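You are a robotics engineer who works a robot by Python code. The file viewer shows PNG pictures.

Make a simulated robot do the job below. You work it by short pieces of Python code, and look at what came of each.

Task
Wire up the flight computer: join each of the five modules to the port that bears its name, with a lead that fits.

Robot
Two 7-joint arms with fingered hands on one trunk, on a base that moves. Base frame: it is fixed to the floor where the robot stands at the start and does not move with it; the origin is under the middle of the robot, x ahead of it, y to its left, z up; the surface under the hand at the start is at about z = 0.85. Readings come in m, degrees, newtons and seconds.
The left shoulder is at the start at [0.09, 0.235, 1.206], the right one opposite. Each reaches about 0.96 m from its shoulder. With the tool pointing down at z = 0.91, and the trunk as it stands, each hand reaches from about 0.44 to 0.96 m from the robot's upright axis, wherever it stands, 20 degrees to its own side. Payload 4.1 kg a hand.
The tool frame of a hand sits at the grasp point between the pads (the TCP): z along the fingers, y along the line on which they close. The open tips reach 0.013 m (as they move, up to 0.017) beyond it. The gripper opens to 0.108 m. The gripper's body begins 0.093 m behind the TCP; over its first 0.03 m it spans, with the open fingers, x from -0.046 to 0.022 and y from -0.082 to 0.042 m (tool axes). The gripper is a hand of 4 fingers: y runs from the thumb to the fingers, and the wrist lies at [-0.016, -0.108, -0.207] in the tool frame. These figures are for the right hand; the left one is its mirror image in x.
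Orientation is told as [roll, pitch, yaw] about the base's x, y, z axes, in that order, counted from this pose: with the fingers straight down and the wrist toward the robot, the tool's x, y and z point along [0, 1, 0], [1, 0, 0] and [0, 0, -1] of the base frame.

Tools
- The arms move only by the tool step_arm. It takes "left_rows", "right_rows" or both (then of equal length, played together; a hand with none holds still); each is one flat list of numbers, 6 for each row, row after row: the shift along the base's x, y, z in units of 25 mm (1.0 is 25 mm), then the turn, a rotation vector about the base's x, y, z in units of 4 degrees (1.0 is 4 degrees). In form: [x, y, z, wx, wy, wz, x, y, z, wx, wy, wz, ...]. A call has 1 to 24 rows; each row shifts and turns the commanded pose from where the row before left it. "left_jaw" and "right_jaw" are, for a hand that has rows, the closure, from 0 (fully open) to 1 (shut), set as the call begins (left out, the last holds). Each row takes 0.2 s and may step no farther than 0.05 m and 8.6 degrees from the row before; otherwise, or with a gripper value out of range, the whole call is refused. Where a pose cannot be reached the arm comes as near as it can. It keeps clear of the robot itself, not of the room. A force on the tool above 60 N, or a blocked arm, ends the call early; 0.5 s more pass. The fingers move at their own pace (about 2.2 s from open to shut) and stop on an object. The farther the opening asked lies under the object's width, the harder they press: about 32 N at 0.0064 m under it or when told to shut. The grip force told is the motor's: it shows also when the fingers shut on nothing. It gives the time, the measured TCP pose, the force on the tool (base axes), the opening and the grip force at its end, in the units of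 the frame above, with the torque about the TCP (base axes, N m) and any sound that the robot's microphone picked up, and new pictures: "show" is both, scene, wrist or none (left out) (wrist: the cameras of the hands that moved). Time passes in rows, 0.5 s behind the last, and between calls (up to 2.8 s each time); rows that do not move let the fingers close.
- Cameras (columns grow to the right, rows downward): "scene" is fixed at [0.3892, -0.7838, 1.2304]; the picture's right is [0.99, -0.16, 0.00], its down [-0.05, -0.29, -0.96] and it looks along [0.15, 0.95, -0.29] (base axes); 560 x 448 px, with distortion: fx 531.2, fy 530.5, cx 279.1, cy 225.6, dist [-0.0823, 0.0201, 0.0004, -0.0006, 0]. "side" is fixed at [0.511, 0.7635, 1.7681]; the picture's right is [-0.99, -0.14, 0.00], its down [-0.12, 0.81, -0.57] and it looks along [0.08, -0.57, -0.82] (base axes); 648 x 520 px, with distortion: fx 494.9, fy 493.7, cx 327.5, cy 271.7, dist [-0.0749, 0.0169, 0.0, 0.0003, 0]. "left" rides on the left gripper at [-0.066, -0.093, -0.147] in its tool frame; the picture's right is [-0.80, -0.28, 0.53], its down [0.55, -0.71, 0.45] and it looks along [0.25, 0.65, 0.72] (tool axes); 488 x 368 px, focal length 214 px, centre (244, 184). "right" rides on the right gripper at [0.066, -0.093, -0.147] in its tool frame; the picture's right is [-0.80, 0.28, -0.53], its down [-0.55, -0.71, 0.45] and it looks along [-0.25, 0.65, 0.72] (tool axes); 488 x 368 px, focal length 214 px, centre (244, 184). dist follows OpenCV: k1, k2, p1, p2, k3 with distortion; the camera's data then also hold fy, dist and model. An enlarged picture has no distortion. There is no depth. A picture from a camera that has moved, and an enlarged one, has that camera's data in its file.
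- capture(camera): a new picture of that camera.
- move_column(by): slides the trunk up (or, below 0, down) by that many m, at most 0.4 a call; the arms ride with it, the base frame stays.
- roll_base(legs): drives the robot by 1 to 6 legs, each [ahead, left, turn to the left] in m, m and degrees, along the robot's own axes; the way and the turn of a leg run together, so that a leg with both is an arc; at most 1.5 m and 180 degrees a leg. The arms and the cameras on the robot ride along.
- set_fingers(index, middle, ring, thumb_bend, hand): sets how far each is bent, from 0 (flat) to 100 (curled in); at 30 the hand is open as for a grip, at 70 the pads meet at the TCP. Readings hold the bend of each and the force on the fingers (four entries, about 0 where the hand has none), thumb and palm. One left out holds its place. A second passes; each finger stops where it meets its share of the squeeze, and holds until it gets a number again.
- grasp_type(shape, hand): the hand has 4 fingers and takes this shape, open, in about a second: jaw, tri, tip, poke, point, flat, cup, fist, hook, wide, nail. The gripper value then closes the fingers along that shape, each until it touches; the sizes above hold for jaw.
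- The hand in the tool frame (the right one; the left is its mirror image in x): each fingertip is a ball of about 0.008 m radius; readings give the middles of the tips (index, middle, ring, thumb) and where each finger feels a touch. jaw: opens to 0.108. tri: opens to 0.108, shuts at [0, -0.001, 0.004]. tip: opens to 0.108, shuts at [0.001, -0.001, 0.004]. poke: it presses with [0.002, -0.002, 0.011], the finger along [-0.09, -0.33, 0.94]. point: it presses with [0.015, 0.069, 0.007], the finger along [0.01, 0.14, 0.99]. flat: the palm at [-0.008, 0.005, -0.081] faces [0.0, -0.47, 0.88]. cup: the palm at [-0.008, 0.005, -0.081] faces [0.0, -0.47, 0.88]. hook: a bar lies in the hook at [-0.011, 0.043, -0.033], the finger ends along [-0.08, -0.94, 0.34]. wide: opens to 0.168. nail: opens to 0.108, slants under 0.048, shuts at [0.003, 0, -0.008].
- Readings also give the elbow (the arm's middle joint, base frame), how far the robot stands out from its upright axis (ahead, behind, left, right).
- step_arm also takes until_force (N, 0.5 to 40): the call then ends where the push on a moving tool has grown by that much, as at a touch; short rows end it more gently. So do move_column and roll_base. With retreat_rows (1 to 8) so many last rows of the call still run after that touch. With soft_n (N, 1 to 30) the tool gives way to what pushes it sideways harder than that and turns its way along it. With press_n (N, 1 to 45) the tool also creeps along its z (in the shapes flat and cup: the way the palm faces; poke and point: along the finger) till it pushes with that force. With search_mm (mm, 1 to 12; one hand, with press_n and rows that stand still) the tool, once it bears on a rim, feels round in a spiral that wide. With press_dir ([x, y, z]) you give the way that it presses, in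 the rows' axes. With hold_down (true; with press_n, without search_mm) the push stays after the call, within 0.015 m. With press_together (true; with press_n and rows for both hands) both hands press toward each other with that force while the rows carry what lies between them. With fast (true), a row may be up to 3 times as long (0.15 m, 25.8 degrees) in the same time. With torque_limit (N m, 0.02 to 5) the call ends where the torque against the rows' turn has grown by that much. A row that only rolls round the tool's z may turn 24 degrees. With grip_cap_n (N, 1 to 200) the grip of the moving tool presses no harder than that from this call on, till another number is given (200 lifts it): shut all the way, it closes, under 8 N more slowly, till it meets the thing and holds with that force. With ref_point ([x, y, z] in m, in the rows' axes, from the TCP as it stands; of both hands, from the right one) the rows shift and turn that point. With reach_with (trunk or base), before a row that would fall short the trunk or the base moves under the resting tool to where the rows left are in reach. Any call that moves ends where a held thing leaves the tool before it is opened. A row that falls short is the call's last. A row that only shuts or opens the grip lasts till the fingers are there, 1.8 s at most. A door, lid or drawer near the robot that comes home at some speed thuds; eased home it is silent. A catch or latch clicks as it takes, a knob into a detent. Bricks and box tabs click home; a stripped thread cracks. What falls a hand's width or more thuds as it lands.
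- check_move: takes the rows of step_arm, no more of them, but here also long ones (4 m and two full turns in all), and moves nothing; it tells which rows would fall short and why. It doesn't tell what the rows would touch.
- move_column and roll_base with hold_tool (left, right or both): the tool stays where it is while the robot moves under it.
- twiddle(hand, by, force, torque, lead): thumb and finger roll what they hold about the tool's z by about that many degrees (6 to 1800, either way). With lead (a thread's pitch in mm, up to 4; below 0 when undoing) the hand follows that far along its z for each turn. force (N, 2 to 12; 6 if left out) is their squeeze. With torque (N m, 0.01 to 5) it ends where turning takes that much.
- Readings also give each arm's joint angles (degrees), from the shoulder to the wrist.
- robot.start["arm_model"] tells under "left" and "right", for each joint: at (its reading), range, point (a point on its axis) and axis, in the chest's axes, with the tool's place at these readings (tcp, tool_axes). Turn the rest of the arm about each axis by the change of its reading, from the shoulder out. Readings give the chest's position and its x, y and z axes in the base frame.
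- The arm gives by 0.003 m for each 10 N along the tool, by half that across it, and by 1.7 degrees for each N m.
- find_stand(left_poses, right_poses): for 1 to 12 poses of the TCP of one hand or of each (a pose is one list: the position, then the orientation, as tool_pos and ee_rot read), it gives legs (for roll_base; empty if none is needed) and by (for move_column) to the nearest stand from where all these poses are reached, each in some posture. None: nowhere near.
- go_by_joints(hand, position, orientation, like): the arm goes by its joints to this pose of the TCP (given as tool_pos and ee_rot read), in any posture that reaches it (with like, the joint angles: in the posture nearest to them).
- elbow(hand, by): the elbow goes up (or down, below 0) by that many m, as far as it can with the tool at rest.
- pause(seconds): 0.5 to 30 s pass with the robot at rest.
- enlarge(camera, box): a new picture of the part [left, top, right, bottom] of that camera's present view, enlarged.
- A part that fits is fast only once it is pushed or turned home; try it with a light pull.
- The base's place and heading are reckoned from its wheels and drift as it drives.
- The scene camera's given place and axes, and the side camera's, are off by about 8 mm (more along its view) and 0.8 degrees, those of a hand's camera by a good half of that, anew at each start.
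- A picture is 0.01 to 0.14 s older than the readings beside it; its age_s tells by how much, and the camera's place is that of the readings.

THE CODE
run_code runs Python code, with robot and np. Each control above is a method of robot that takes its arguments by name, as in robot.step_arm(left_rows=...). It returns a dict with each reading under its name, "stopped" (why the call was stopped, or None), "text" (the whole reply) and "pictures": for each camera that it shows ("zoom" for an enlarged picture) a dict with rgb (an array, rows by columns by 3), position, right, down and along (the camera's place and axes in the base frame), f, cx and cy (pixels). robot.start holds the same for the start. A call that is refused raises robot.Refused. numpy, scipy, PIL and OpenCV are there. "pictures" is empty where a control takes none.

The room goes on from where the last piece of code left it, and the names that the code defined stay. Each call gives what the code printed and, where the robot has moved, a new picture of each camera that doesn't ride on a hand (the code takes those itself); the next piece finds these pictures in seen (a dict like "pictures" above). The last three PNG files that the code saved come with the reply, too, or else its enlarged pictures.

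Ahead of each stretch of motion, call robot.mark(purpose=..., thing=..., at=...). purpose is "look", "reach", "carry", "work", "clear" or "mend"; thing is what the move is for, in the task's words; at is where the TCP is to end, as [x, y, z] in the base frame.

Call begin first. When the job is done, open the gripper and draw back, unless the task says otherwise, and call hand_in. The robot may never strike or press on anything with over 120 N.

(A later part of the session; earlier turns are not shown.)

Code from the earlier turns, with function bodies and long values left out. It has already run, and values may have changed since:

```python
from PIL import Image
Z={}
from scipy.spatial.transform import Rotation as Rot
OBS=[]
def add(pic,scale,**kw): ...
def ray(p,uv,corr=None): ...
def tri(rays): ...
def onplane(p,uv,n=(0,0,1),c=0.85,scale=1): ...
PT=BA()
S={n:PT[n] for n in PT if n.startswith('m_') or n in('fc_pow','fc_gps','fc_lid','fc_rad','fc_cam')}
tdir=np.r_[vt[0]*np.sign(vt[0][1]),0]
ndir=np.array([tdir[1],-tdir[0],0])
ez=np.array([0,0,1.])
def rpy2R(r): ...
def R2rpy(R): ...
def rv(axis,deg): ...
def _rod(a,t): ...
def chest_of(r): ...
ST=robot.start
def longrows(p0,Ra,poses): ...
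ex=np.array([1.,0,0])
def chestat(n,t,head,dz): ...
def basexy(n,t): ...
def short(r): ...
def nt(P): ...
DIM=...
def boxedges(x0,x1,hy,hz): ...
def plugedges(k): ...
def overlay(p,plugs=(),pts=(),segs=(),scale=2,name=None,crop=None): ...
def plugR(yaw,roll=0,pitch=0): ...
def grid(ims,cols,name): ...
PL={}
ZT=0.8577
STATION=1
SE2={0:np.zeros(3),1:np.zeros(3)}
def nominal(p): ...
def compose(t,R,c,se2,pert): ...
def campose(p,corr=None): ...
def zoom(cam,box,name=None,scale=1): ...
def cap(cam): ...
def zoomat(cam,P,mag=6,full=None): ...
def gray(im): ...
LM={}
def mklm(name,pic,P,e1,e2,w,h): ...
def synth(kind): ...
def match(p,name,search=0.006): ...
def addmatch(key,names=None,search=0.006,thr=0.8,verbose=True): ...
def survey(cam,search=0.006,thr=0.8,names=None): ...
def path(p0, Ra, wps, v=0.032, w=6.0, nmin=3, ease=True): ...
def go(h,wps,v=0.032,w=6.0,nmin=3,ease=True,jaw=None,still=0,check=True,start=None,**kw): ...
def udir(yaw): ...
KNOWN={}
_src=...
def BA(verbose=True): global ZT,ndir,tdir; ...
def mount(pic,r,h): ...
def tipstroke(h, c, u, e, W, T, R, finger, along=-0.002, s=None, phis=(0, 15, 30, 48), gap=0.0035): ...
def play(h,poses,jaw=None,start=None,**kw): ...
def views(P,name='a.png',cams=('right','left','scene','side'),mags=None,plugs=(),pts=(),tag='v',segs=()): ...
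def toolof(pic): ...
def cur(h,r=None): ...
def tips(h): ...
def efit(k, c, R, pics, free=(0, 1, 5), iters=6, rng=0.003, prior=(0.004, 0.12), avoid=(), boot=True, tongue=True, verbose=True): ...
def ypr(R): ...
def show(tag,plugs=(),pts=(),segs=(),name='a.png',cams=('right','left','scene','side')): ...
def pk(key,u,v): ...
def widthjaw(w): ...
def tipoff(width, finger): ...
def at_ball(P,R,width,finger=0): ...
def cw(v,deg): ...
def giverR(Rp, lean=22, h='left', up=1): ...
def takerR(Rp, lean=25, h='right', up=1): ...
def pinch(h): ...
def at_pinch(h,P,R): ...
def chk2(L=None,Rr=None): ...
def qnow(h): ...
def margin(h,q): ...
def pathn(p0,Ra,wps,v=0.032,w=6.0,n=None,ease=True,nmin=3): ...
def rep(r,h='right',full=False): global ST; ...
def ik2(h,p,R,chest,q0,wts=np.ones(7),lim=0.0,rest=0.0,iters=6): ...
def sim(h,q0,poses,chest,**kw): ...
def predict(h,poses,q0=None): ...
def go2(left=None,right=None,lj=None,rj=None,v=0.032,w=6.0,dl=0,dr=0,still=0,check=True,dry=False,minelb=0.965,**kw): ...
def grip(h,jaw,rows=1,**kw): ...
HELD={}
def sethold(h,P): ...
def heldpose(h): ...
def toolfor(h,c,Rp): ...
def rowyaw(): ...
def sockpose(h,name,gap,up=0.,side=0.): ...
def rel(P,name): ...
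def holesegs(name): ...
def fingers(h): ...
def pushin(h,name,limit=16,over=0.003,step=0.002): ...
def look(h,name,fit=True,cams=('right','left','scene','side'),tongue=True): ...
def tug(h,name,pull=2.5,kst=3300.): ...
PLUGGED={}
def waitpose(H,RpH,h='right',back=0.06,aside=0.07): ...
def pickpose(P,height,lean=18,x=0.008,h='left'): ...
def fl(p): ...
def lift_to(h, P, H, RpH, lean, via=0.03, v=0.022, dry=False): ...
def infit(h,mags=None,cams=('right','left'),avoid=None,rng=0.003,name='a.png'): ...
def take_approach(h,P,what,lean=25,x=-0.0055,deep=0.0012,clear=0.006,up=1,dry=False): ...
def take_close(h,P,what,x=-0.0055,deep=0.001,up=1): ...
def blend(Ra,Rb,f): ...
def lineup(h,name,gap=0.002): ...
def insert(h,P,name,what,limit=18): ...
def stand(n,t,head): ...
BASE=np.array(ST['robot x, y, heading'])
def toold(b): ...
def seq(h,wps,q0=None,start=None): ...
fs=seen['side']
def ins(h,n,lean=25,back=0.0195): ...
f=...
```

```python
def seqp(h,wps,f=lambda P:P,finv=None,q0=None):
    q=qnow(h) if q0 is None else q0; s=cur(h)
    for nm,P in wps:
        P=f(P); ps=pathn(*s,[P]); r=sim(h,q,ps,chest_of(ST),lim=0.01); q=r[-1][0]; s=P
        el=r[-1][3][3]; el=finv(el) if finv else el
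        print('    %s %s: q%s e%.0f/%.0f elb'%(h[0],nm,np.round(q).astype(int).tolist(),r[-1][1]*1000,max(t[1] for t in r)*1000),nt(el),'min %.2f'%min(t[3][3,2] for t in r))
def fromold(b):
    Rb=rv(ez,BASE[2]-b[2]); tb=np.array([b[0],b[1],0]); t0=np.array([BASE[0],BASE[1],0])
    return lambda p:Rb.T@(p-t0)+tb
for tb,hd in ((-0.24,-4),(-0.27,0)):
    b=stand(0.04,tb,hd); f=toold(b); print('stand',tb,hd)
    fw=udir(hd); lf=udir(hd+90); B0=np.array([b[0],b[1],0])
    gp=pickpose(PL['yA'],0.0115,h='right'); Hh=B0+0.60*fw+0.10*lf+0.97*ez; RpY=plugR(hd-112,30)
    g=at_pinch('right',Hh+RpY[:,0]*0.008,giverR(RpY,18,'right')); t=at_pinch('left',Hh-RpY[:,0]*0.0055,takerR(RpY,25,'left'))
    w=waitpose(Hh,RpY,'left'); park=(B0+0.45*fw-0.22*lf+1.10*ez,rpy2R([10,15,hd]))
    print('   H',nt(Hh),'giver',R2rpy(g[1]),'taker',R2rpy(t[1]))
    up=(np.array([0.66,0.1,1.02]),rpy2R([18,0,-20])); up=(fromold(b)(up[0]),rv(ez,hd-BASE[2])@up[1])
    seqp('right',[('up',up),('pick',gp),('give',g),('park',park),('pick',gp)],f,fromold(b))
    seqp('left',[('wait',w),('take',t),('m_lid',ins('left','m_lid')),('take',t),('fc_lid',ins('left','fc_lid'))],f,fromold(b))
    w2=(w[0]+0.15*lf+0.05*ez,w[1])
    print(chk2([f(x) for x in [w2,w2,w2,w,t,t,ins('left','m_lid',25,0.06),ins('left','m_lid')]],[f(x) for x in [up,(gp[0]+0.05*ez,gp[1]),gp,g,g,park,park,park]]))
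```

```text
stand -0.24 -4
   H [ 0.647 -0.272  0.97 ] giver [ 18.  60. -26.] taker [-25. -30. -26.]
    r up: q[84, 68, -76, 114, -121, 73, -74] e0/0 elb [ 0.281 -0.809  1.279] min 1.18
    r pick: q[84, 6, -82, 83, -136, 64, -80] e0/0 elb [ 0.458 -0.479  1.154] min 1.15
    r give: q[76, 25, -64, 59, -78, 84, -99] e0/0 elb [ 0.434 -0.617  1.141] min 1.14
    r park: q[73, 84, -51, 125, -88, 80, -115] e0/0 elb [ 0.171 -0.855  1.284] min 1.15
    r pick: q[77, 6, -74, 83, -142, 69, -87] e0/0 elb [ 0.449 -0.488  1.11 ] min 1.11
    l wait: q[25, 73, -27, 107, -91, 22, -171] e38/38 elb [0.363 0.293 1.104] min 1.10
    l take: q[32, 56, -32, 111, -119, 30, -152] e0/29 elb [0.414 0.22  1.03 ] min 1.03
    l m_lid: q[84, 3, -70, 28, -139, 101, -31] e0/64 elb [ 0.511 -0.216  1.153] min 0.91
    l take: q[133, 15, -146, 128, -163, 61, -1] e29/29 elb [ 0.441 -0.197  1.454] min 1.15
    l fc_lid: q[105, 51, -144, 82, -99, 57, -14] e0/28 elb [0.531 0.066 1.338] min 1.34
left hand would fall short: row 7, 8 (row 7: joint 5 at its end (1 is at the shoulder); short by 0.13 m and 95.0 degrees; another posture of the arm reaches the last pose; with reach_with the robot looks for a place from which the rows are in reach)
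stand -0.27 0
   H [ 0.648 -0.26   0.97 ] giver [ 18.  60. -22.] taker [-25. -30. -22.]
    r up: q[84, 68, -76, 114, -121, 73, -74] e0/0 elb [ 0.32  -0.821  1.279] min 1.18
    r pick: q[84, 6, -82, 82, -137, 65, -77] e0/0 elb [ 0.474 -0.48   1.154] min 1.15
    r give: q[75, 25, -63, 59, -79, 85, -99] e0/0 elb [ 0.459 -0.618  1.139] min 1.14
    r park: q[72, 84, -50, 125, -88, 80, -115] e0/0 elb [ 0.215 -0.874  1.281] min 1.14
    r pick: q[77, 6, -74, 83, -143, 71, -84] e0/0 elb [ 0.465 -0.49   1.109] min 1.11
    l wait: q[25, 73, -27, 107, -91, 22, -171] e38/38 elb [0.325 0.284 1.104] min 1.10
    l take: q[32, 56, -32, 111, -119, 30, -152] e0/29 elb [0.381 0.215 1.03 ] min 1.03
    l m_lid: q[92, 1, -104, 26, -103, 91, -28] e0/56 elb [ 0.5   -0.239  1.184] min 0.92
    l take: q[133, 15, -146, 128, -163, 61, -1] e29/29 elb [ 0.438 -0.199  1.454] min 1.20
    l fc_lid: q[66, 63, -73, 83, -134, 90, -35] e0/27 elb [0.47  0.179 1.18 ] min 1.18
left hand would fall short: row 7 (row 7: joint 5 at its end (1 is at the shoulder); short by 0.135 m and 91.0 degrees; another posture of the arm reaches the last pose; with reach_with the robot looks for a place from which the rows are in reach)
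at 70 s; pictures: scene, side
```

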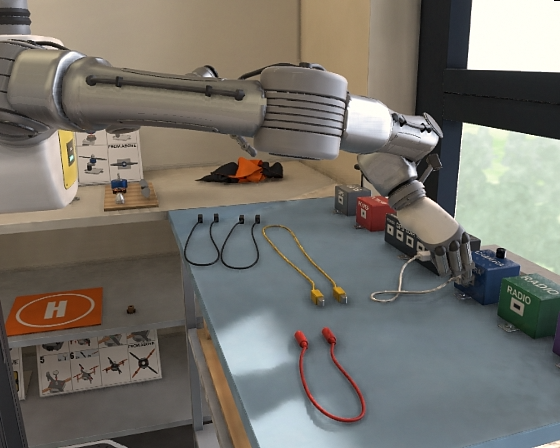

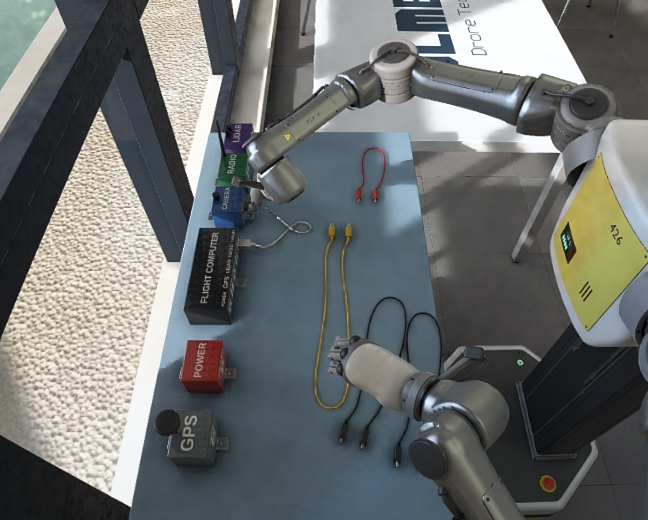

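```python
def yawto(Ra,Rb,deg):
    # orientation half way along a turn of deg about z, tilt blended
    Rb0=rv(ez,-deg)@Rb; return lambda f:rv(ez,deg*f)@blend(Ra,Rb0,f)
for tb in (-0.10,-0.15):
    b=stand(0.047,tb,8.5); f=toold(b); print('stand',tb)
    gp=pickpose(PL['yA'],0.0115,lean=15,h='left'); Hh=0.665*ndir+(tb+0.11)*tdir+0.965*ez; RpY=plugR(72,62)
    g=at_pinch('left',Hh+RpY[:,0]*0.008,giverR(RpY,15)); t=at_pinch('right',Hh-RpY[:,0]*0.0055,takerR(RpY,25)); w=waitpose(Hh,RpY)
    l0=cur('left'); l0=(fromold(b)(l0[0]),l0[1]); Y=yawto(l0[1],gp[1],198); Y2=yawto(gp[1],g[1],-205)
    P_=lambda n,t_,z:n*ndir+(tb+t_)*tdir+z*ez
    Ls=[(P_(0.62,0.22,1.03),Y(0.25)),(P_(0.66,0.20,1.0),Y(0.5)),(P_(0.64,0.13,0.96),Y(0.78)),(gp[0]+0.04*ez,gp[1]),gp,(gp[0]+0.035*ez,gp[1]),(P_(0.64,0.12,0.94),Y2(0.25)),(P_(0.67,0.18,0.965),Y2(0.5)),(P_(0.67,0.17,0.97),Y2(0.75)),g]
    seqp('left',list(zip('a b c pre pick up d e f give'.split(),Ls)),f,fromold(b))
    park=(P_(0.60,-0.30,1.02),rpy2R([25,35,-25]))
    seqp('right',[('park',park),('wait',w),('take',t),('m_lid',ins('right','m_lid')),('park',park)],f,fromold(b))
    print(chk2([f(x) for x in [l0]+Ls+[g,g]],[f(x) for x in [park]*11+[w,t]]))
```

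```text
stand -0.1
    l a: q[40, 53, -22, 137, -158, 104, -99] e0/0 elb [0.355 0.409 1.049] min 1.05
    l b: q[93, 45, -89, 102, -120, 114, -26] e0/0 elb [0.492 0.27  1.281] min 1.04
    l c: q[96, 27, -101, 66, -79, 114, 12] e0/0 elb [0.52  0.155 1.259] min 1.26
    l pre: q[87, 17, -95, 51, -59, 106, 52] e0/0 elb [0.52  0.107 1.184] min 1.18
    l pick: q[84, 14, -97, 48, -61, 104, 50] e0/0 elb [0.517 0.098 1.16 ] min 1.16
    l up: q[87, 16, -96, 51, -59, 105, 52] e0/0 elb [0.52  0.105 1.182] min 1.17
    l d: q[96, 24, -104, 67, -80, 111, 7] e0/0 elb [0.521 0.14  1.258] min 1.18
    l e: q[106, 36, -113, 97, -107, 95, -20] e0/0 elb [0.498 0.196 1.34 ] min 1.26
    l f: q[112, 47, -122, 122, -146, 73, -32] e0/0 elb [0.463 0.257 1.384] min 1.34
    l give: q[79, 70, -87, 118, -163, 23, -86] e0/0 elb [0.389 0.423 1.251] min 1.25
    r park: q[64, 87, -64, 102, -79, 64, -103] e0/0 elb [ 0.287 -0.686  1.255] min 1.18
    r wait: q[74, 41, -69, 70, -68, 76, -96] e0/0 elb [ 0.489 -0.485  1.166] min 1.17
    r take: q[77, 28, -72, 61, -70, 72, -92] e0/0 elb [ 0.512 -0.399  1.152] min 1.15
    r m_lid: q[87, 44, -100, 73, -119, 82, -26] e0/0 elb [ 0.495 -0.477  1.236] min 1.16
    r park: q[83, 89, -90, 103, -72, 56, -106] e0/0 elb [ 0.289 -0.677  1.302] min 1.24
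every row is in reach
stand -0.15
    l a: q[40, 53, -22, 137, -158, 104, -99] e0/0 elb [0.355 0.359 1.049] min 1.05
    l b: q[93, 45, -89, 102, -120, 114, -26] e0/0 elb [0.492 0.22  1.281] min 1.04
    l c: q[96, 27, -101, 66, -79, 114, 12] e0/0 elb [0.52  0.105 1.259] min 1.26
    l pre: q[86, 24, -96, 58, -60, 105, 52] e0/0 elb [0.521 0.104 1.192] min 1.19
    l pick: q[83, 22, -97, 55, -62, 102, 50] e0/0 elb [0.52  0.097 1.168] min 1.17
    l up: q[86, 24, -96, 58, -60, 104, 51] e0/0 elb [0.521 0.103 1.19 ] min 1.17
    l d: q[96, 25, -104, 67, -80, 111, 7] e0/0 elb [0.521 0.09  1.257] min 1.19
    l e: q[106, 36, -112, 97, -107, 95, -21] e0/0 elb [0.498 0.147 1.339] min 1.26
    l f: q[112, 47, -122, 122, -146, 73, -32] e0/0 elb [0.463 0.208 1.384] min 1.34
    l give: q[79, 70, -87, 118, -163, 23, -86] e0/0 elb [0.389 0.373 1.251] min 1.25
    r park: q[64, 87, -64, 102, -79, 64, -103] e0/0 elb [ 0.287 -0.736  1.255] min 1.18
    r wait: q[74, 41, -69, 70, -68, 76, -96] e0/0 elb [ 0.489 -0.535  1.166] min 1.17
    r take: q[77, 28, -72, 61, -70, 72, -92] e0/0 elb [ 0.512 -0.449  1.152] min 1.15
    r m_lid: q[89, 38, -101, 71, -117, 84, -24] e0/0 elb [ 0.508 -0.489  1.236] min 1.16
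    r park: q[84, 89, -92, 103, -72, 55, -106] e0/0 elb [ 0.289 -0.726  1.304] min 1.24
every row is in reach
at 70 s; pictures: scene, side
```

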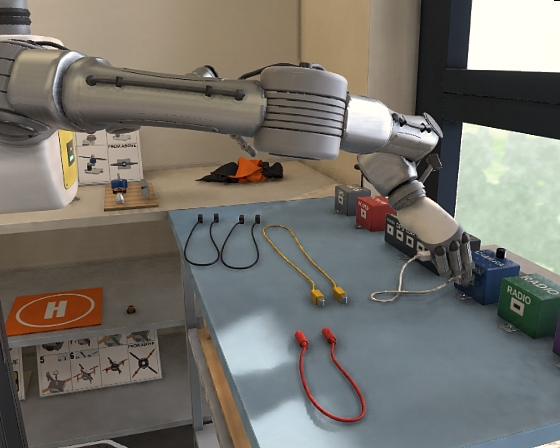

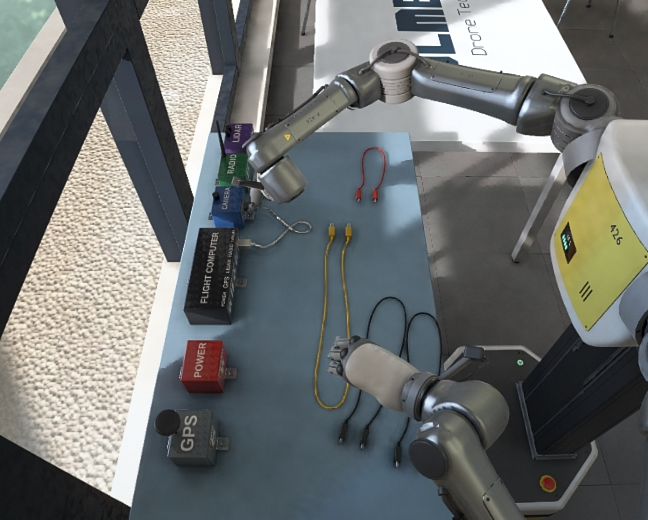

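```python
def go2(left=None,right=None,lj=None,rj=None,v=0.032,w=6.3,dl=0,dr=0,still=0,check=True,dry=False,minelb=0.965,**kw):
    W={h:x for h,x in(('left',left),('right',right)) if x}; S0={h:cur(h) for h in W}; dly=dict(left=dl,right=dr)
    vv={h:(v[h] if isinstance(v,dict) else v) for h in W}; Pp={}
    for h in W:
        ps=pathn(*S0[h],W[h],vv[h],w)
        if 24<len(ps)+dly[h]<=34:
            p2=pathn(*S0[h],W[h],vv[h],w,n=24-dly[h]); rr=np.array(longrows(*S0[h],p2)).reshape(-1,6)
            if np.linalg.norm(rr[:,:3],axis=1).max()<1.95 and np.linalg.norm(rr[:,3:],axis=1).max()<2.13: ps=p2
        Pp[h]=[S0[h]]*dly[h]+ps
    n=max(len(p) for p in Pp.values())+still
    for h in W: Pp[h]+=[Pp[h][-1]]*(n-len(Pp[h]))
    bad=False
    for h in W:
        pr=predict(h,Pp[h]); print('   predict',h,n,pr['q'],'elb',pr['elb'],'err',pr['err'],'margin',pr['marg']); bad|=pr['elb']<minelb
    if check:
        st=max(1,(n+22)//23); c=robot.check_move(**{h+'_rows':longrows(*S0[h],Pp[h][st-1::st]+[Pp[h][-1]]) for h in W})
        if 'short' in c['text']: print('   SHORT:','\n'.join(l[:500] for l in c['text'].split('\n') if 'fingertips' not in l)); bad=True
    if dry: return Pp
    if bad: raise RuntimeError('not moved')
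    ch=int(np.ceil(n/np.ceil(n/24)))
    for i in range(0,n,ch):
        a={h+'_rows':longrows(*(S0[h] if i==0 else Pp[h][i-1]),Pp[h][i:i+ch]) for h in W}
        if i==0:
            if lj is not None: a['left_jaw']=float(lj)
            if rj is not None: a['right_jaw']=float(rj)
        r=rep(robot.step_arm(**a,**kw),list(W))
        if r['stopped']: break
    for h in W:
        p,R=cur(h); print('   err',h,np.round((p-Pp[h][-1][0])*1000,1),'deg',np.round(np.degrees(Rot.from_matrix(R@Pp[h][-1][1].T).as_rotvec()),2),'q',ST[h+'_joint angles'])
    return r
def W_(n,t,z): return n*ndir+t*tdir+z*ez
tb0=np.r_[BASE[:2],0]@tdir
gp=pickpose(PL['yA'],0.0115,lean=15,h='left'); l0=cur('left'); Y=yawto(l0[1],gp[1],198); pr,Rr_=cur('right')
Lw=[(W_(0.63,tb0+0.22,1.04),Y(0.25)),(W_(0.67,tb0+0.20,1.03),Y(0.52))]
parkR=rpy2R([25,35,-25])
Rw=[(pr-Rr_[:,2]*0.03,Rr_),(W_(0.62,tb0-0.27,1.03),parkR)]
go2(Lw,Rw,v=dict(left=0.03,right=[0.016,0.03]),dry=True)
def letgo(h,name,what,extra=0.010):
    k=HELD.pop(h)[0]; PLUGGED[name]=(k,S[name]-0.014*ndir,plugR(rowyaw())); p,R=cur(h)
    robot.mark(purpose='clear',thing=what,at=fl(p-R[:,2]*0.03)); grip(h,widthjaw(DIM[k]['W']+extra))
letgo('right','m_cam','white lead, second plug')
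go2(Lw,Rw,v=dict(left=0.03,right=[0.016,0.03]))
views(S['m_cam']-0.015*ndir,tag='j',mags={'scene':11,'side':12},cams=('scene','side'),plugs=[PLUGGED['m_cam']])
```

```text
predict left 19 [  97.   44.  -90.   98. -115.  114.  -27.] elb 1.055 err 0.0 margin 1
   predict right 19 [ 66.  82. -62. 100. -81.  68. -99.] elb 1.184 err 0.0 margin 24
t 71.6 right pos [ 0.8072 -0.0172  0.8882] rot [23.8, 0.8, -81.6] F [-0.1, -0.1, 0.3] T [0.03, 0.01, 0.01] w 0.0284 grip 0.0 ff 0.1 0.1 elb z 1.1828
    left_mean force : [0.13, 0.08, 0.19]
    right_mean force : [0.9, 0.03, 0.0]
   predict left 19 [  97.   45.  -90.   98. -115.  114.  -27.] elb 1.056 err 0.0 margin 1
   predict right 19 [ 66.  82. -62. 100. -81.  68. -99.] elb 1.183 err 0.0 margin 24
t 76.6 left pos [0.6043 0.4807 1.0299] rot [-16.6, -13.7, 91.2] F [-0.7, 0.0, 0.2] T [-0.01, -0.03, 0.01] w 0.0244 grip 0.0 ff 0.0 0.1 elb z 1.3025
t 76.6 right pos [0.6256 0.0093 1.0293] rot [25.1, 35.1, -25.0] F [-0.1, -0.2, 0.6] T [0.03, -0.03, 0.03] w 0.028 grip 0.1 ff 0.0 0.0 elb z 1.2418
   err left [-1.3  0.9 -0. ] deg [ 0.25  0.29 -0.09] q [96.4, 45.0, -88.8, 99.4, -115.5, 115.8, -26.7]
   err right [ 0.5  2.5 -1.5] deg [ 0.09 -0.08 -0.01] q [64.5, 81.7, -60.1, 101.0, -81.5, 68.7, -98.2]
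at 77 s; pictures: scene, side, a.png
```

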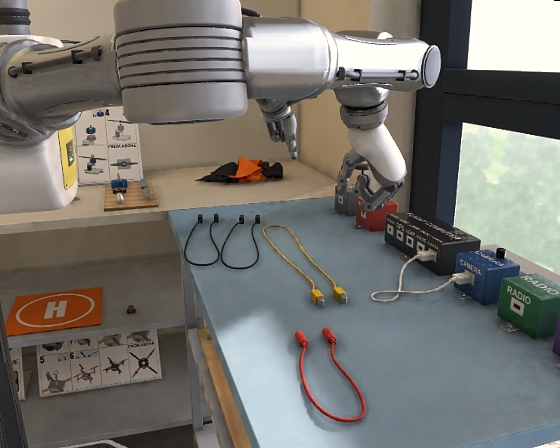

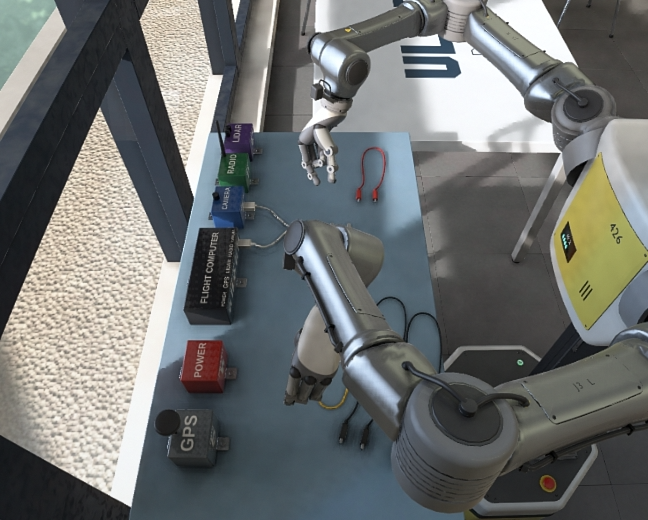

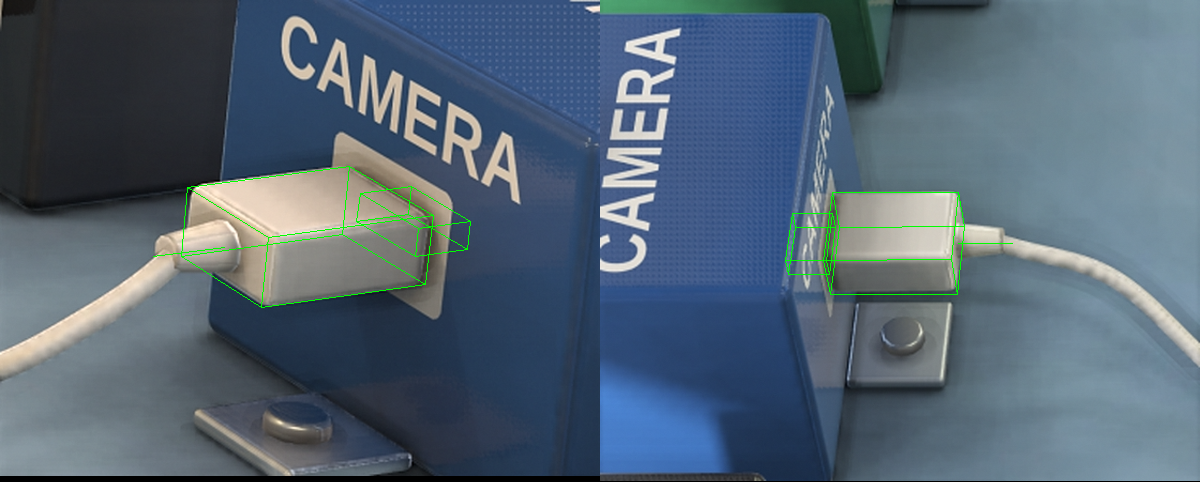

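```python
def se2R(): return _rod(ez,SE2[STATION][2])
def toworld(p,R): s=SE2[STATION]; Rz=se2R(); return Rz@p+np.array([s[0],s[1],0]),Rz@R
def cur(h,r=None):
    if r is not None: return toworld(np.array(r[h+'_tool_pos'],float),rpy2R(r[h+'_ee_rot']))
    return toworld(*toolof(cap(h)))
def chest_of(r): return toworld(np.array(r['chest position'],float),np.array(r['chest axes'],float).T)
def longrows(p0,Ra,poses):
    rows=[]; Ri=se2R().T
    for p,R in poses:
        rows+=list(Ri@(p-p0)/0.025)+list(Ri@np.degrees(Rot.from_matrix(R@Ra.T).as_rotvec())/4); p0,Ra=p,R
    return [float(x) for x in rows]
def drive(legs,h=('left','right')):
    global STATION,BASE
    r=rep(robot.roll_base(legs=legs),list(h)); print(r['robot x, y, heading'])
    SE2[STATION+1]=SE2[STATION].copy(); STATION+=1
    survey('left',search=0.008,thr=0.88); survey('right',search=0.008,thr=0.88); BA(1); print('se2',SE2[STATION]*[1000,1000,57.3])
    b=np.array(r['robot x, y, heading']); p,_=toworld(np.r_[b[:2],0],np.eye(3)); BASE=np.r_[p[:2],b[2]+np.degrees(SE2[STATION][2])]; print('base',nt(p),BASE[2])
    return r
for n in ('fc_cam','m_cam'): LM.pop(n,None)
robot.mark(purpose='reach',thing='yellow lead (LIDAR), first plug',at=fl(gp[0]))
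drive([[0.0,-0.265,0.0]])
grid([Image.fromarray(cap(c)['rgb']) for c in('left','right')],2,'a.png')
```

```text
t 79.0 left pos [0.6445 0.2224 1.0301] rot [-16.8, -13.9, 91.6] F [-0.5, -0.4, 0.1] T [0.02, -0.01, 0.02] w 0.0244 grip 0.0 ff 0.0 0.0 elb z 1.3006
t 79.0 right pos [ 0.6676 -0.249   1.0297] rot [25.3, 35.3, -24.7] F [0.1, 0.1, 0.1] T [0.02, 0.03, -0.02] w 0.028 grip 0.0 ff 0.1 0.0 elb z 1.2421
[0.0613, -0.0683, 8.8]
left survey fc_gps:0.93 fc_lid:0.93 fc_pow:0.93 t_gps:0.97 t_pow:0.96 t_f1:0.94 t_p1:0.97 t_p3:0.97
right survey m_lid:0.93 m_rad:0.94 t_cam:0.92 t_rad:0.93
BA ZS [0.8527 0.8851 0.9151] sdz 0.0004 rms 0.37 row 8.46 fc_lid [0.7975 0.1842 0.8851]
se2 [ 0.4651  0.5879 -0.2758]
base [ 0.051 -0.076  0.   ] 8.524215314651274
at 79 s; pictures: scene, side, a.png
```

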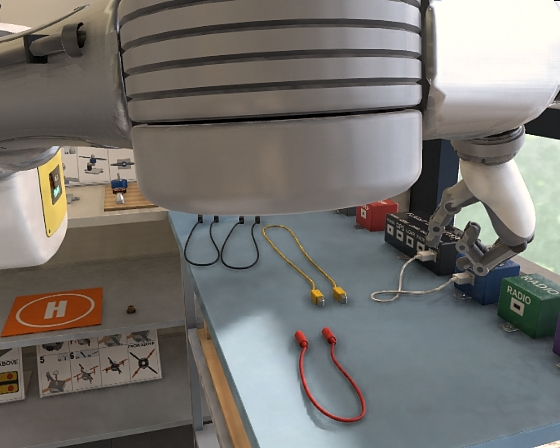

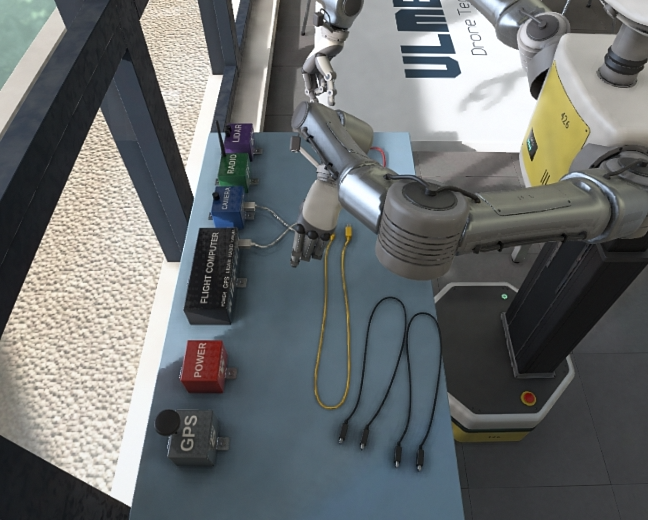

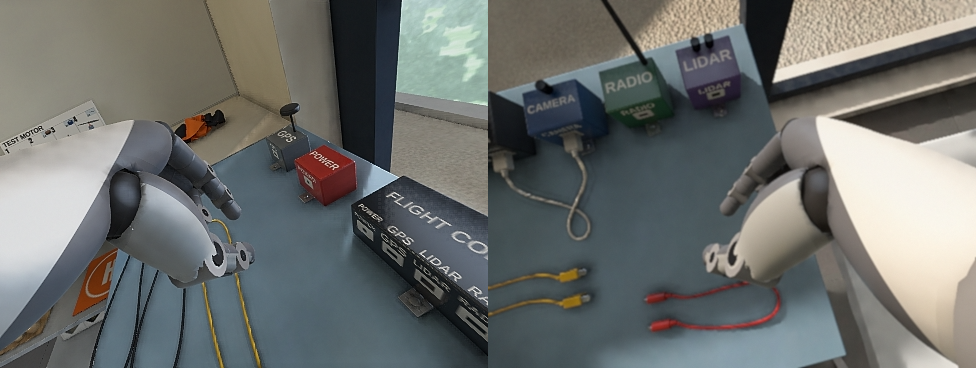

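```python
for n in ('yA','yB'):
    views(PL[n][1],tag='v',mags={'scene':10,'right':6},cams=('scene','right'))
    PL[n]=efit(*PL[n],[Z['v_scene'],Z['v_right']])
gp=pickpose(PL['yA'],0.0113,lean=13,h='left'); gp=(gp[0]+0.0007*ndir,gp[1]); l0=cur('left'); Y=yawto(l0[1],gp[1],95); tb0=np.r_[BASE[:2],0]@tdir
go2(left=[(W_(0.64,tb0+0.10,0.96),Y(0.6)),(gp[0]+0.045*ez,Y(0.97)),(gp[0]+0.02*ez,gp[1])],v=[0.03,0.025,0.012])
views(PL['yA'][1],tag='v',mags={'left':3,'right':6,'scene':8},cams=('right','left','scene'))
P=efit(*PL['yA'],[Z['v_left'],Z['v_right'],Z['v_scene']],avoid=fingers('left'))
print('left balls in plug frame',(tips('left')[[0,3]]-P[1])@P[2]*1000)
show('v',[P,PL['yB']],pts=list(tips('left')[[0,3]]),cams=('right','left','scene'))
```

```text
fit y [0.606  0.0145 0.8575] yaw,pitch,roll [-83.2   0.   90. ] n 111 inl 0.97
fit y [0.5663 0.0102 0.8575] yaw,pitch,roll [-83.8   0.   90. ] n 112 inl 0.97
   predict left 19 [ 86.  14. -97.  48. -58. 103.  50.] elb 1.174 err 0.0 margin 1
t 83.2 left pos [0.6059 0.0118 0.8856] rot [-13.0, -0.4, -172.8] F [-1.0, -0.3, 0.6] T [-0.01, -0.01, -0.01] w 0.0244 grip 0.1 ff 0.0 0.0 elb z 1.2086
   err left [-0.1  2.8  2.5] deg [ 0.14  0.36 -0.  ] q [92.5, 13.9, -110.8, 51.2, -44.5, 97.1, 46.9]
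fit y [0.6067 0.0129 0.8575] yaw,pitch,roll [-83.   0.  90.] n 144 inl 0.75
left balls in plug frame [[  2.8569  26.9501  18.8494]
 [  4.2933  27.755  -20.4503]]
at 83 s; pictures: scene, side, a.png
```

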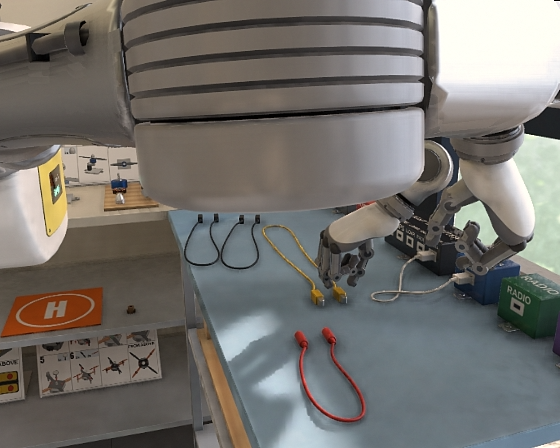

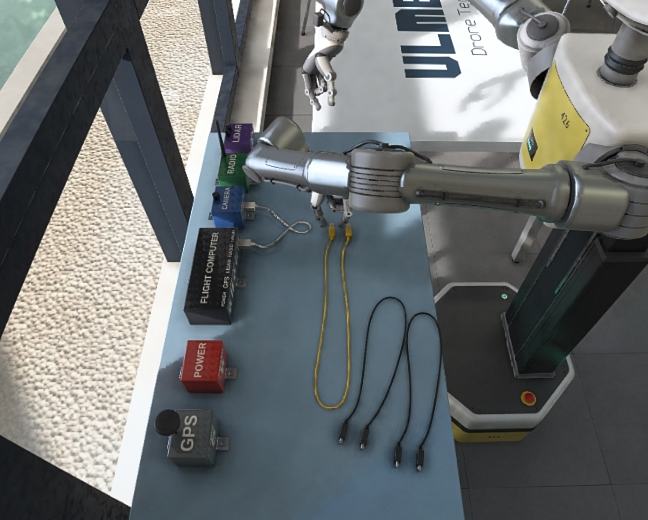

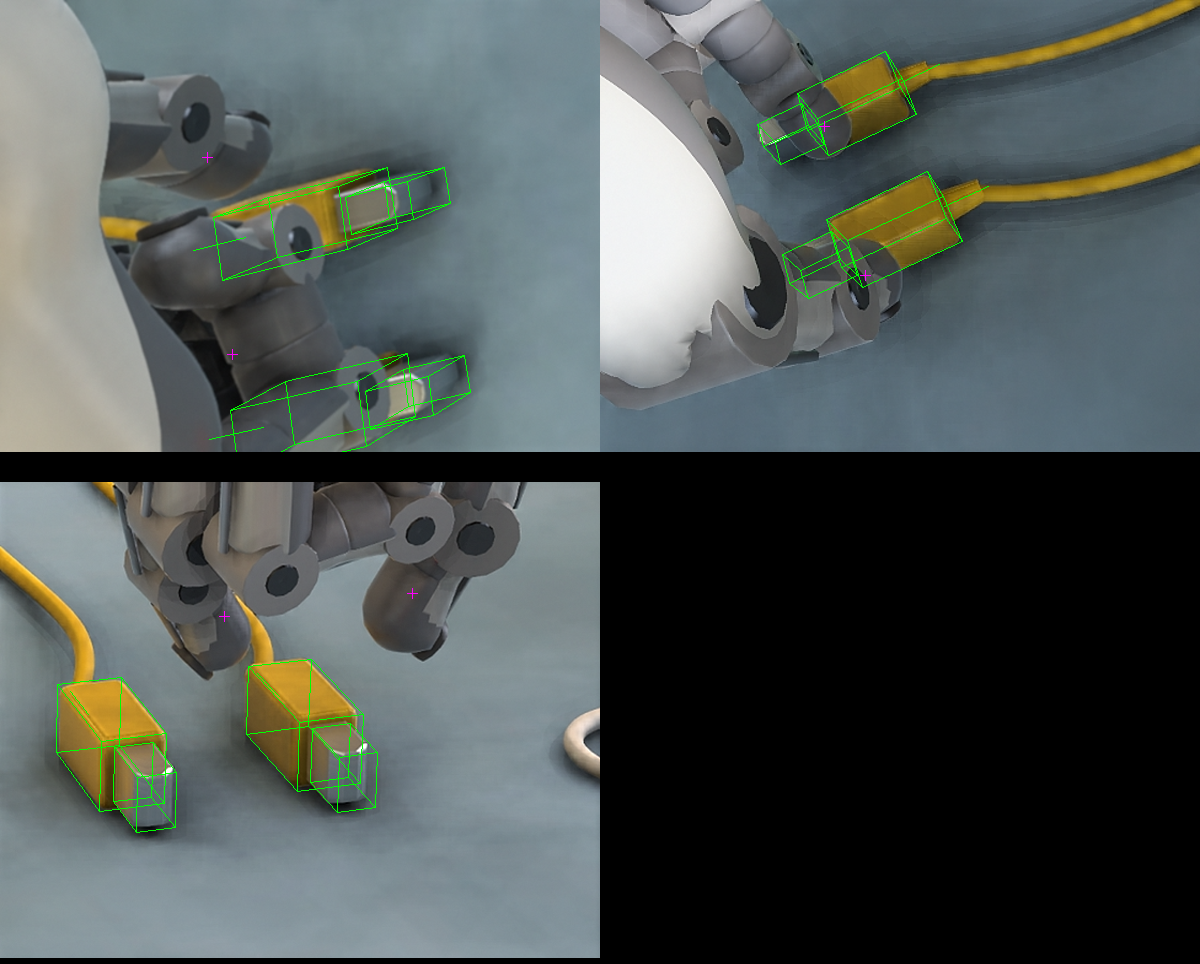

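```python
_src=_src.replace("kP=np.array([KNOWN[n] for n in KNOWN if n in idx]).reshape(-1,3)","kP=np.array([KNOWN[n][0] for n in KNOWN if n in idx]).reshape(-1,3); kpo=np.array([pi[KNOWN[n][1]] for n in KNOWN if n in idx],int)")
_src=_src.replace("((P[ki]-kP)/KSIG).ravel()","((P[ki]-(np.einsum('nij,nj->ni',Rz[kpo],kP+pe[kpo,:3]+np.cross(pe[kpo,3:],kP-t0[kpo]))+np.c_[se[kpo,:2],0*se[kpo,0]]))/KSIG).ravel()")
_src=_src.replace("print('  known',{n:np.round((PT[n]-KNOWN[n])*1000,1) for n in KNOWN if n in idx})","print('  known',np.round(r[len(r)-3*len(ki):].reshape(-1,3)*KSIG*1000,1).tolist())")
exec(_src)
for n in('i1','th1'):
    if not isinstance(KNOWN[n],tuple): KNOWN[n]=(KNOWN[n],'right@6.8')
def know(name,h,finger,pic):
    p,R=toolof(pic); P=p+R@np.array(ST[h+'_fingertips'][finger]); KNOWN[name]=(P,pic['pose']); PT[name]=toworld(P,np.eye(3))[0]
for c in('left','right','scene'): Z['k2_'+c]=Z['v_'+c]
T=tips('left'); ims=[]
for c,m in(('scene',14),('right',9),('left',4)):
    Z['k2_'+c]=zoomat(c,(T[0]+T[3])/2,mag=m)
    overlay(Z['k2_'+c],pts=[T[0],T[3]],scale=2,name={'scene':'a','right':'b','left':'c'}[c]+'.png')
```

```text
at 83 s; pictures: a.png, b.png, c.png
```

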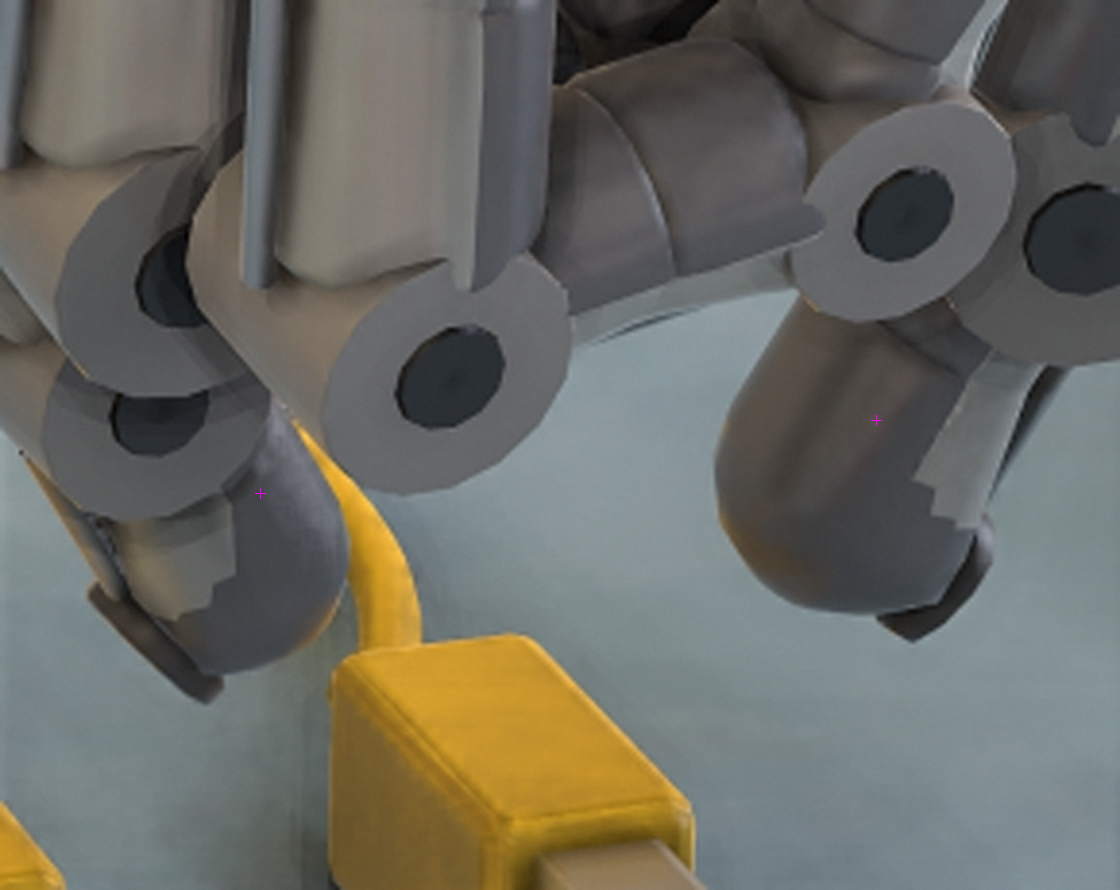

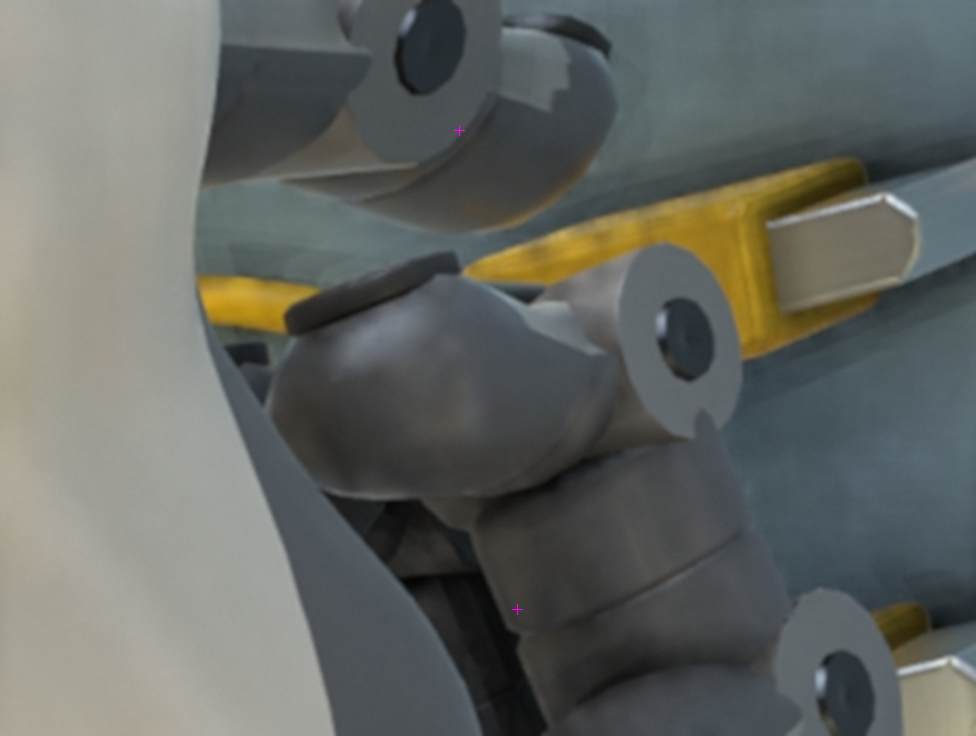

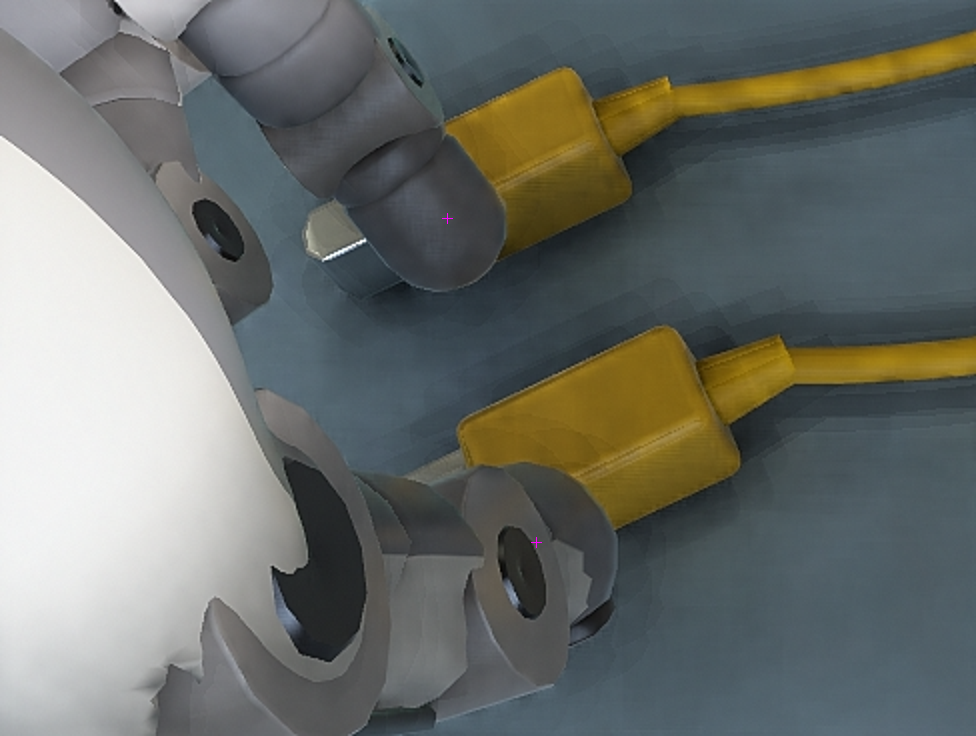

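```python
know('i2','left',0,Z['k2_left']); know('th2','left',3,Z['k2_left'])
add('k2_scene',2,i2=(228,552),th2=(850,478)); add('k2_right',2,th2=(498,110)); add('k2_left',2,i2=(440,226),th2=(534,548))
print('tri',(tri([ray(Z[o[0]],o[2]) for o in OBS if o[1]=='th2'])-tips('left')[3])*1000)
survey('left',search=0.006,thr=0.85); survey('right',search=0.006,thr=0.88)
BA(2); print(SE2)
for c in('left','right','scene'):
    efit(*PL['yA'],[Z['v_'+c]],avoid=fingers('left'))
```

```text
tri [-0.5822 -0.753  -3.2775]
left survey 
right survey m_lid:0.94 m_rad:0.94 t_cam:0.92 t_rad:0.92 t_lid:0.88
scene [-4.9 -3.3 -7.7] [-0.3  -0.48  0.27] sd [1.6 1.2 1.1]
side [ 2.5 -0.6 -5. ] [0.26 0.03 0.1 ] sd [2.3 1.1 1.1]
left [6.3 0.6 7.4] [ 0.08 -0.04  0.3 ] sd [0.3 0.3 0.3]
right [5.  1.1 7.4] [-0.08  0.65  0.01] sd [0.3 0.3 0.3]
  pert left0 [-0.2 -0.1  0.1] [-0.04  0.05 -0.04]
  pert left@20.9 [-0.3  0.2 -0.7] [0.08 0.14 0.04]
  pert left@26.3 [0.1 0.2 0.1] [ 0.04 -0.02  0.04]
  pert left@3.1 [ 0.3 -0.2 -0.3] [-0.   -0.    0.01]
  pert left@39.3 [-0.1  0.1  0.2] [ 0.01 -0.05 -0.01]
  pert left@6.8 [ 0.  -0.1 -0. ] [-0.04  0.   -0.02]
  pert left@79.0 [0.1 0.2 0.5] [ 0.14 -0.05  0.02]
  pert left@83.2 [-0.  -0.3 -0.6] [-0.02 -0.02  0.01]
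  pert right0 [ 0.2  0.1 -0.2] [-0.04 -0.03  0.  ]
  pert right@20.9 [-0.3  0.1  0.1] [0.03 0.04 0.01]
  pert right@26.3 [-0.3  0.1  0.1] [0.02 0.04 0.  ]
  pert right@3.1 [-0.2  0.   0.1] [-0.01  0.01  0.05]
  pert right@39.3 [-0.2 -0.3 -0. ] [-0.05  0.02 -0.06]
  pert right@6.8 [ 0.6 -0.4  0.1] [-0.02 -0.08 -0.09]
  pert right@66.0 [0.4 0.2 0.1] [-0.   -0.04  0.06]
  pert right@79.0 [0.2 0.2 0.2] [ 0.06 -0.06 -0.01]
  pert right@83.2 [-0.3 -0.1  0.1] [ 0.02  0.1  -0.  ]
  known [[-0.1, 0.1, -0.5], [-0.2, 0.1, -0.2], [-0.5, -0.9, -0.7], [-0.4, -0.5, -1.3]]
BA ZS [0.8535 0.8857 0.9157] sdz 0.0004 rms 0.39 row 8.47 fc_lid [0.7974 0.1842 0.8857]
{0: array([ 0.0015, -0.0012,  0.0078]), 1: array([-0.,  0., -0.]), 2: array([-0.0002,  0.0001, -0.0045])}
fit y [0.6059 0.0124 0.8575] yaw,pitch,roll [-83.1   0.   90. ] n 38 inl 0.95
fit y [0.6057 0.013  0.8575] yaw,pitch,roll [-83.6   0.   90. ] n 49 inl 0.96
fit y [0.6074 0.0168 0.8575] yaw,pitch,roll [-82.8   0.   90. ] n 55 inl 1.00
at 83 s; pictures: 760_zoom.png, 761_zoom.png, 762_zoom.png
```

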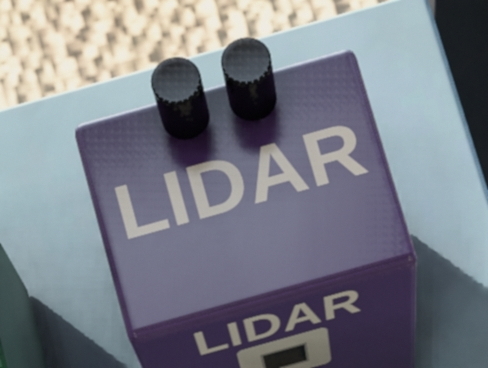

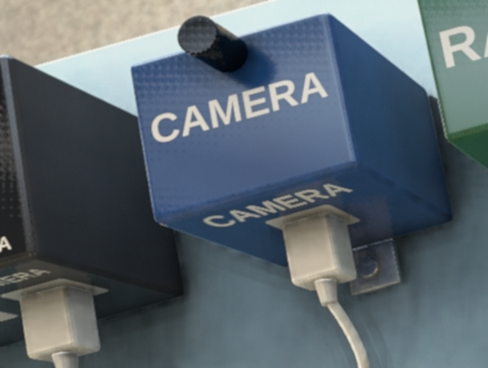

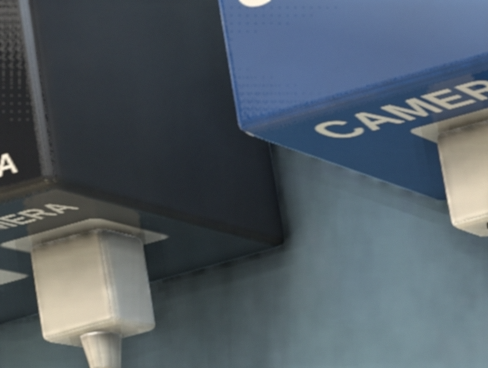

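```python
P=efit(*PL['yA'],[Z['v_left'],Z['v_right'],Z['v_scene']],avoid=fingers('left'),free=(0,1,2,5))
ball=np.array([tri([ray(Z[o[0]],o[2]) for o in OBS if o[1]==n]) for n in('i2','th2')]); T=tips('left')[[0,3]]
print('balls seen, plug frame',(ball-P[1])@P[2]*1000,'by reading',(T-P[1])@P[2]*1000)
m=(ball.mean(0)-P[1])@P[2]; d=P[2]@(np.array([0.008,0.0040,-0.0007])-m); print('move',d*1000)
p0,R0_=cur('left')
go2(left=[(p0+d*[1,1,0.55],gp[1]),(p0+d,gp[1])],v=0.008)
views(P[1],tag='v',mags={'left':3.5,'right':6,'scene':10},cams=('right','left','scene'))
P=efit(*P,[Z['v_left'],Z['v_scene']],avoid=fingers('left'),free=(0,1,2,5),rng=0.002)
print('left balls in plug frame',(tips('left')[[0,3]]-P[1])@P[2]*1000)
show('v',[P],pts=list(tips('left')[[0,3]]),cams=('right','left','scene'))
```

```text
fit y [0.6063 0.0126 0.8592] yaw,pitch,roll [-82.9   0.   90. ] n 144 inl 0.92
balls seen, plug frame [[  4.2213  23.3899  20.2355]
 [  5.0896  23.8627 -19.5126]] by reading [[  2.8231  25.1576  19.1917]
 [  4.2959  25.9625 -20.1067]]
move [  1.4664  -3.1878 -19.6263]
   predict left 5 [  91.   12. -112.   48.  -45.   97.   45.] elb 1.193 err 0.0 margin 17
t 84.4 left pos [0.608  0.0066 0.8652] rot [-13.0, 0.0, -172.8] F [0.5, 0.3, -0.1] T [0.01, -0.02, -0.02] w 0.0244 grip 0.0 ff 0.0 0.0 elb z 1.1964
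   err left [-1.  -0.9 -0.9] deg [-0.01 -0.12  0.01] q [91.0, 12.3, -111.3, 49.0, -45.2, 96.2, 46.2]
fit y [0.6062 0.0131 0.8593] yaw,pitch,roll [-82.8   0.   90. ] n 84 inl 0.95
left balls in plug frame [[  7.3792   4.4229  19.1153]
 [  8.9527   5.549  -20.1713]]
at 84 s; pictures: scene, side, a.png
```

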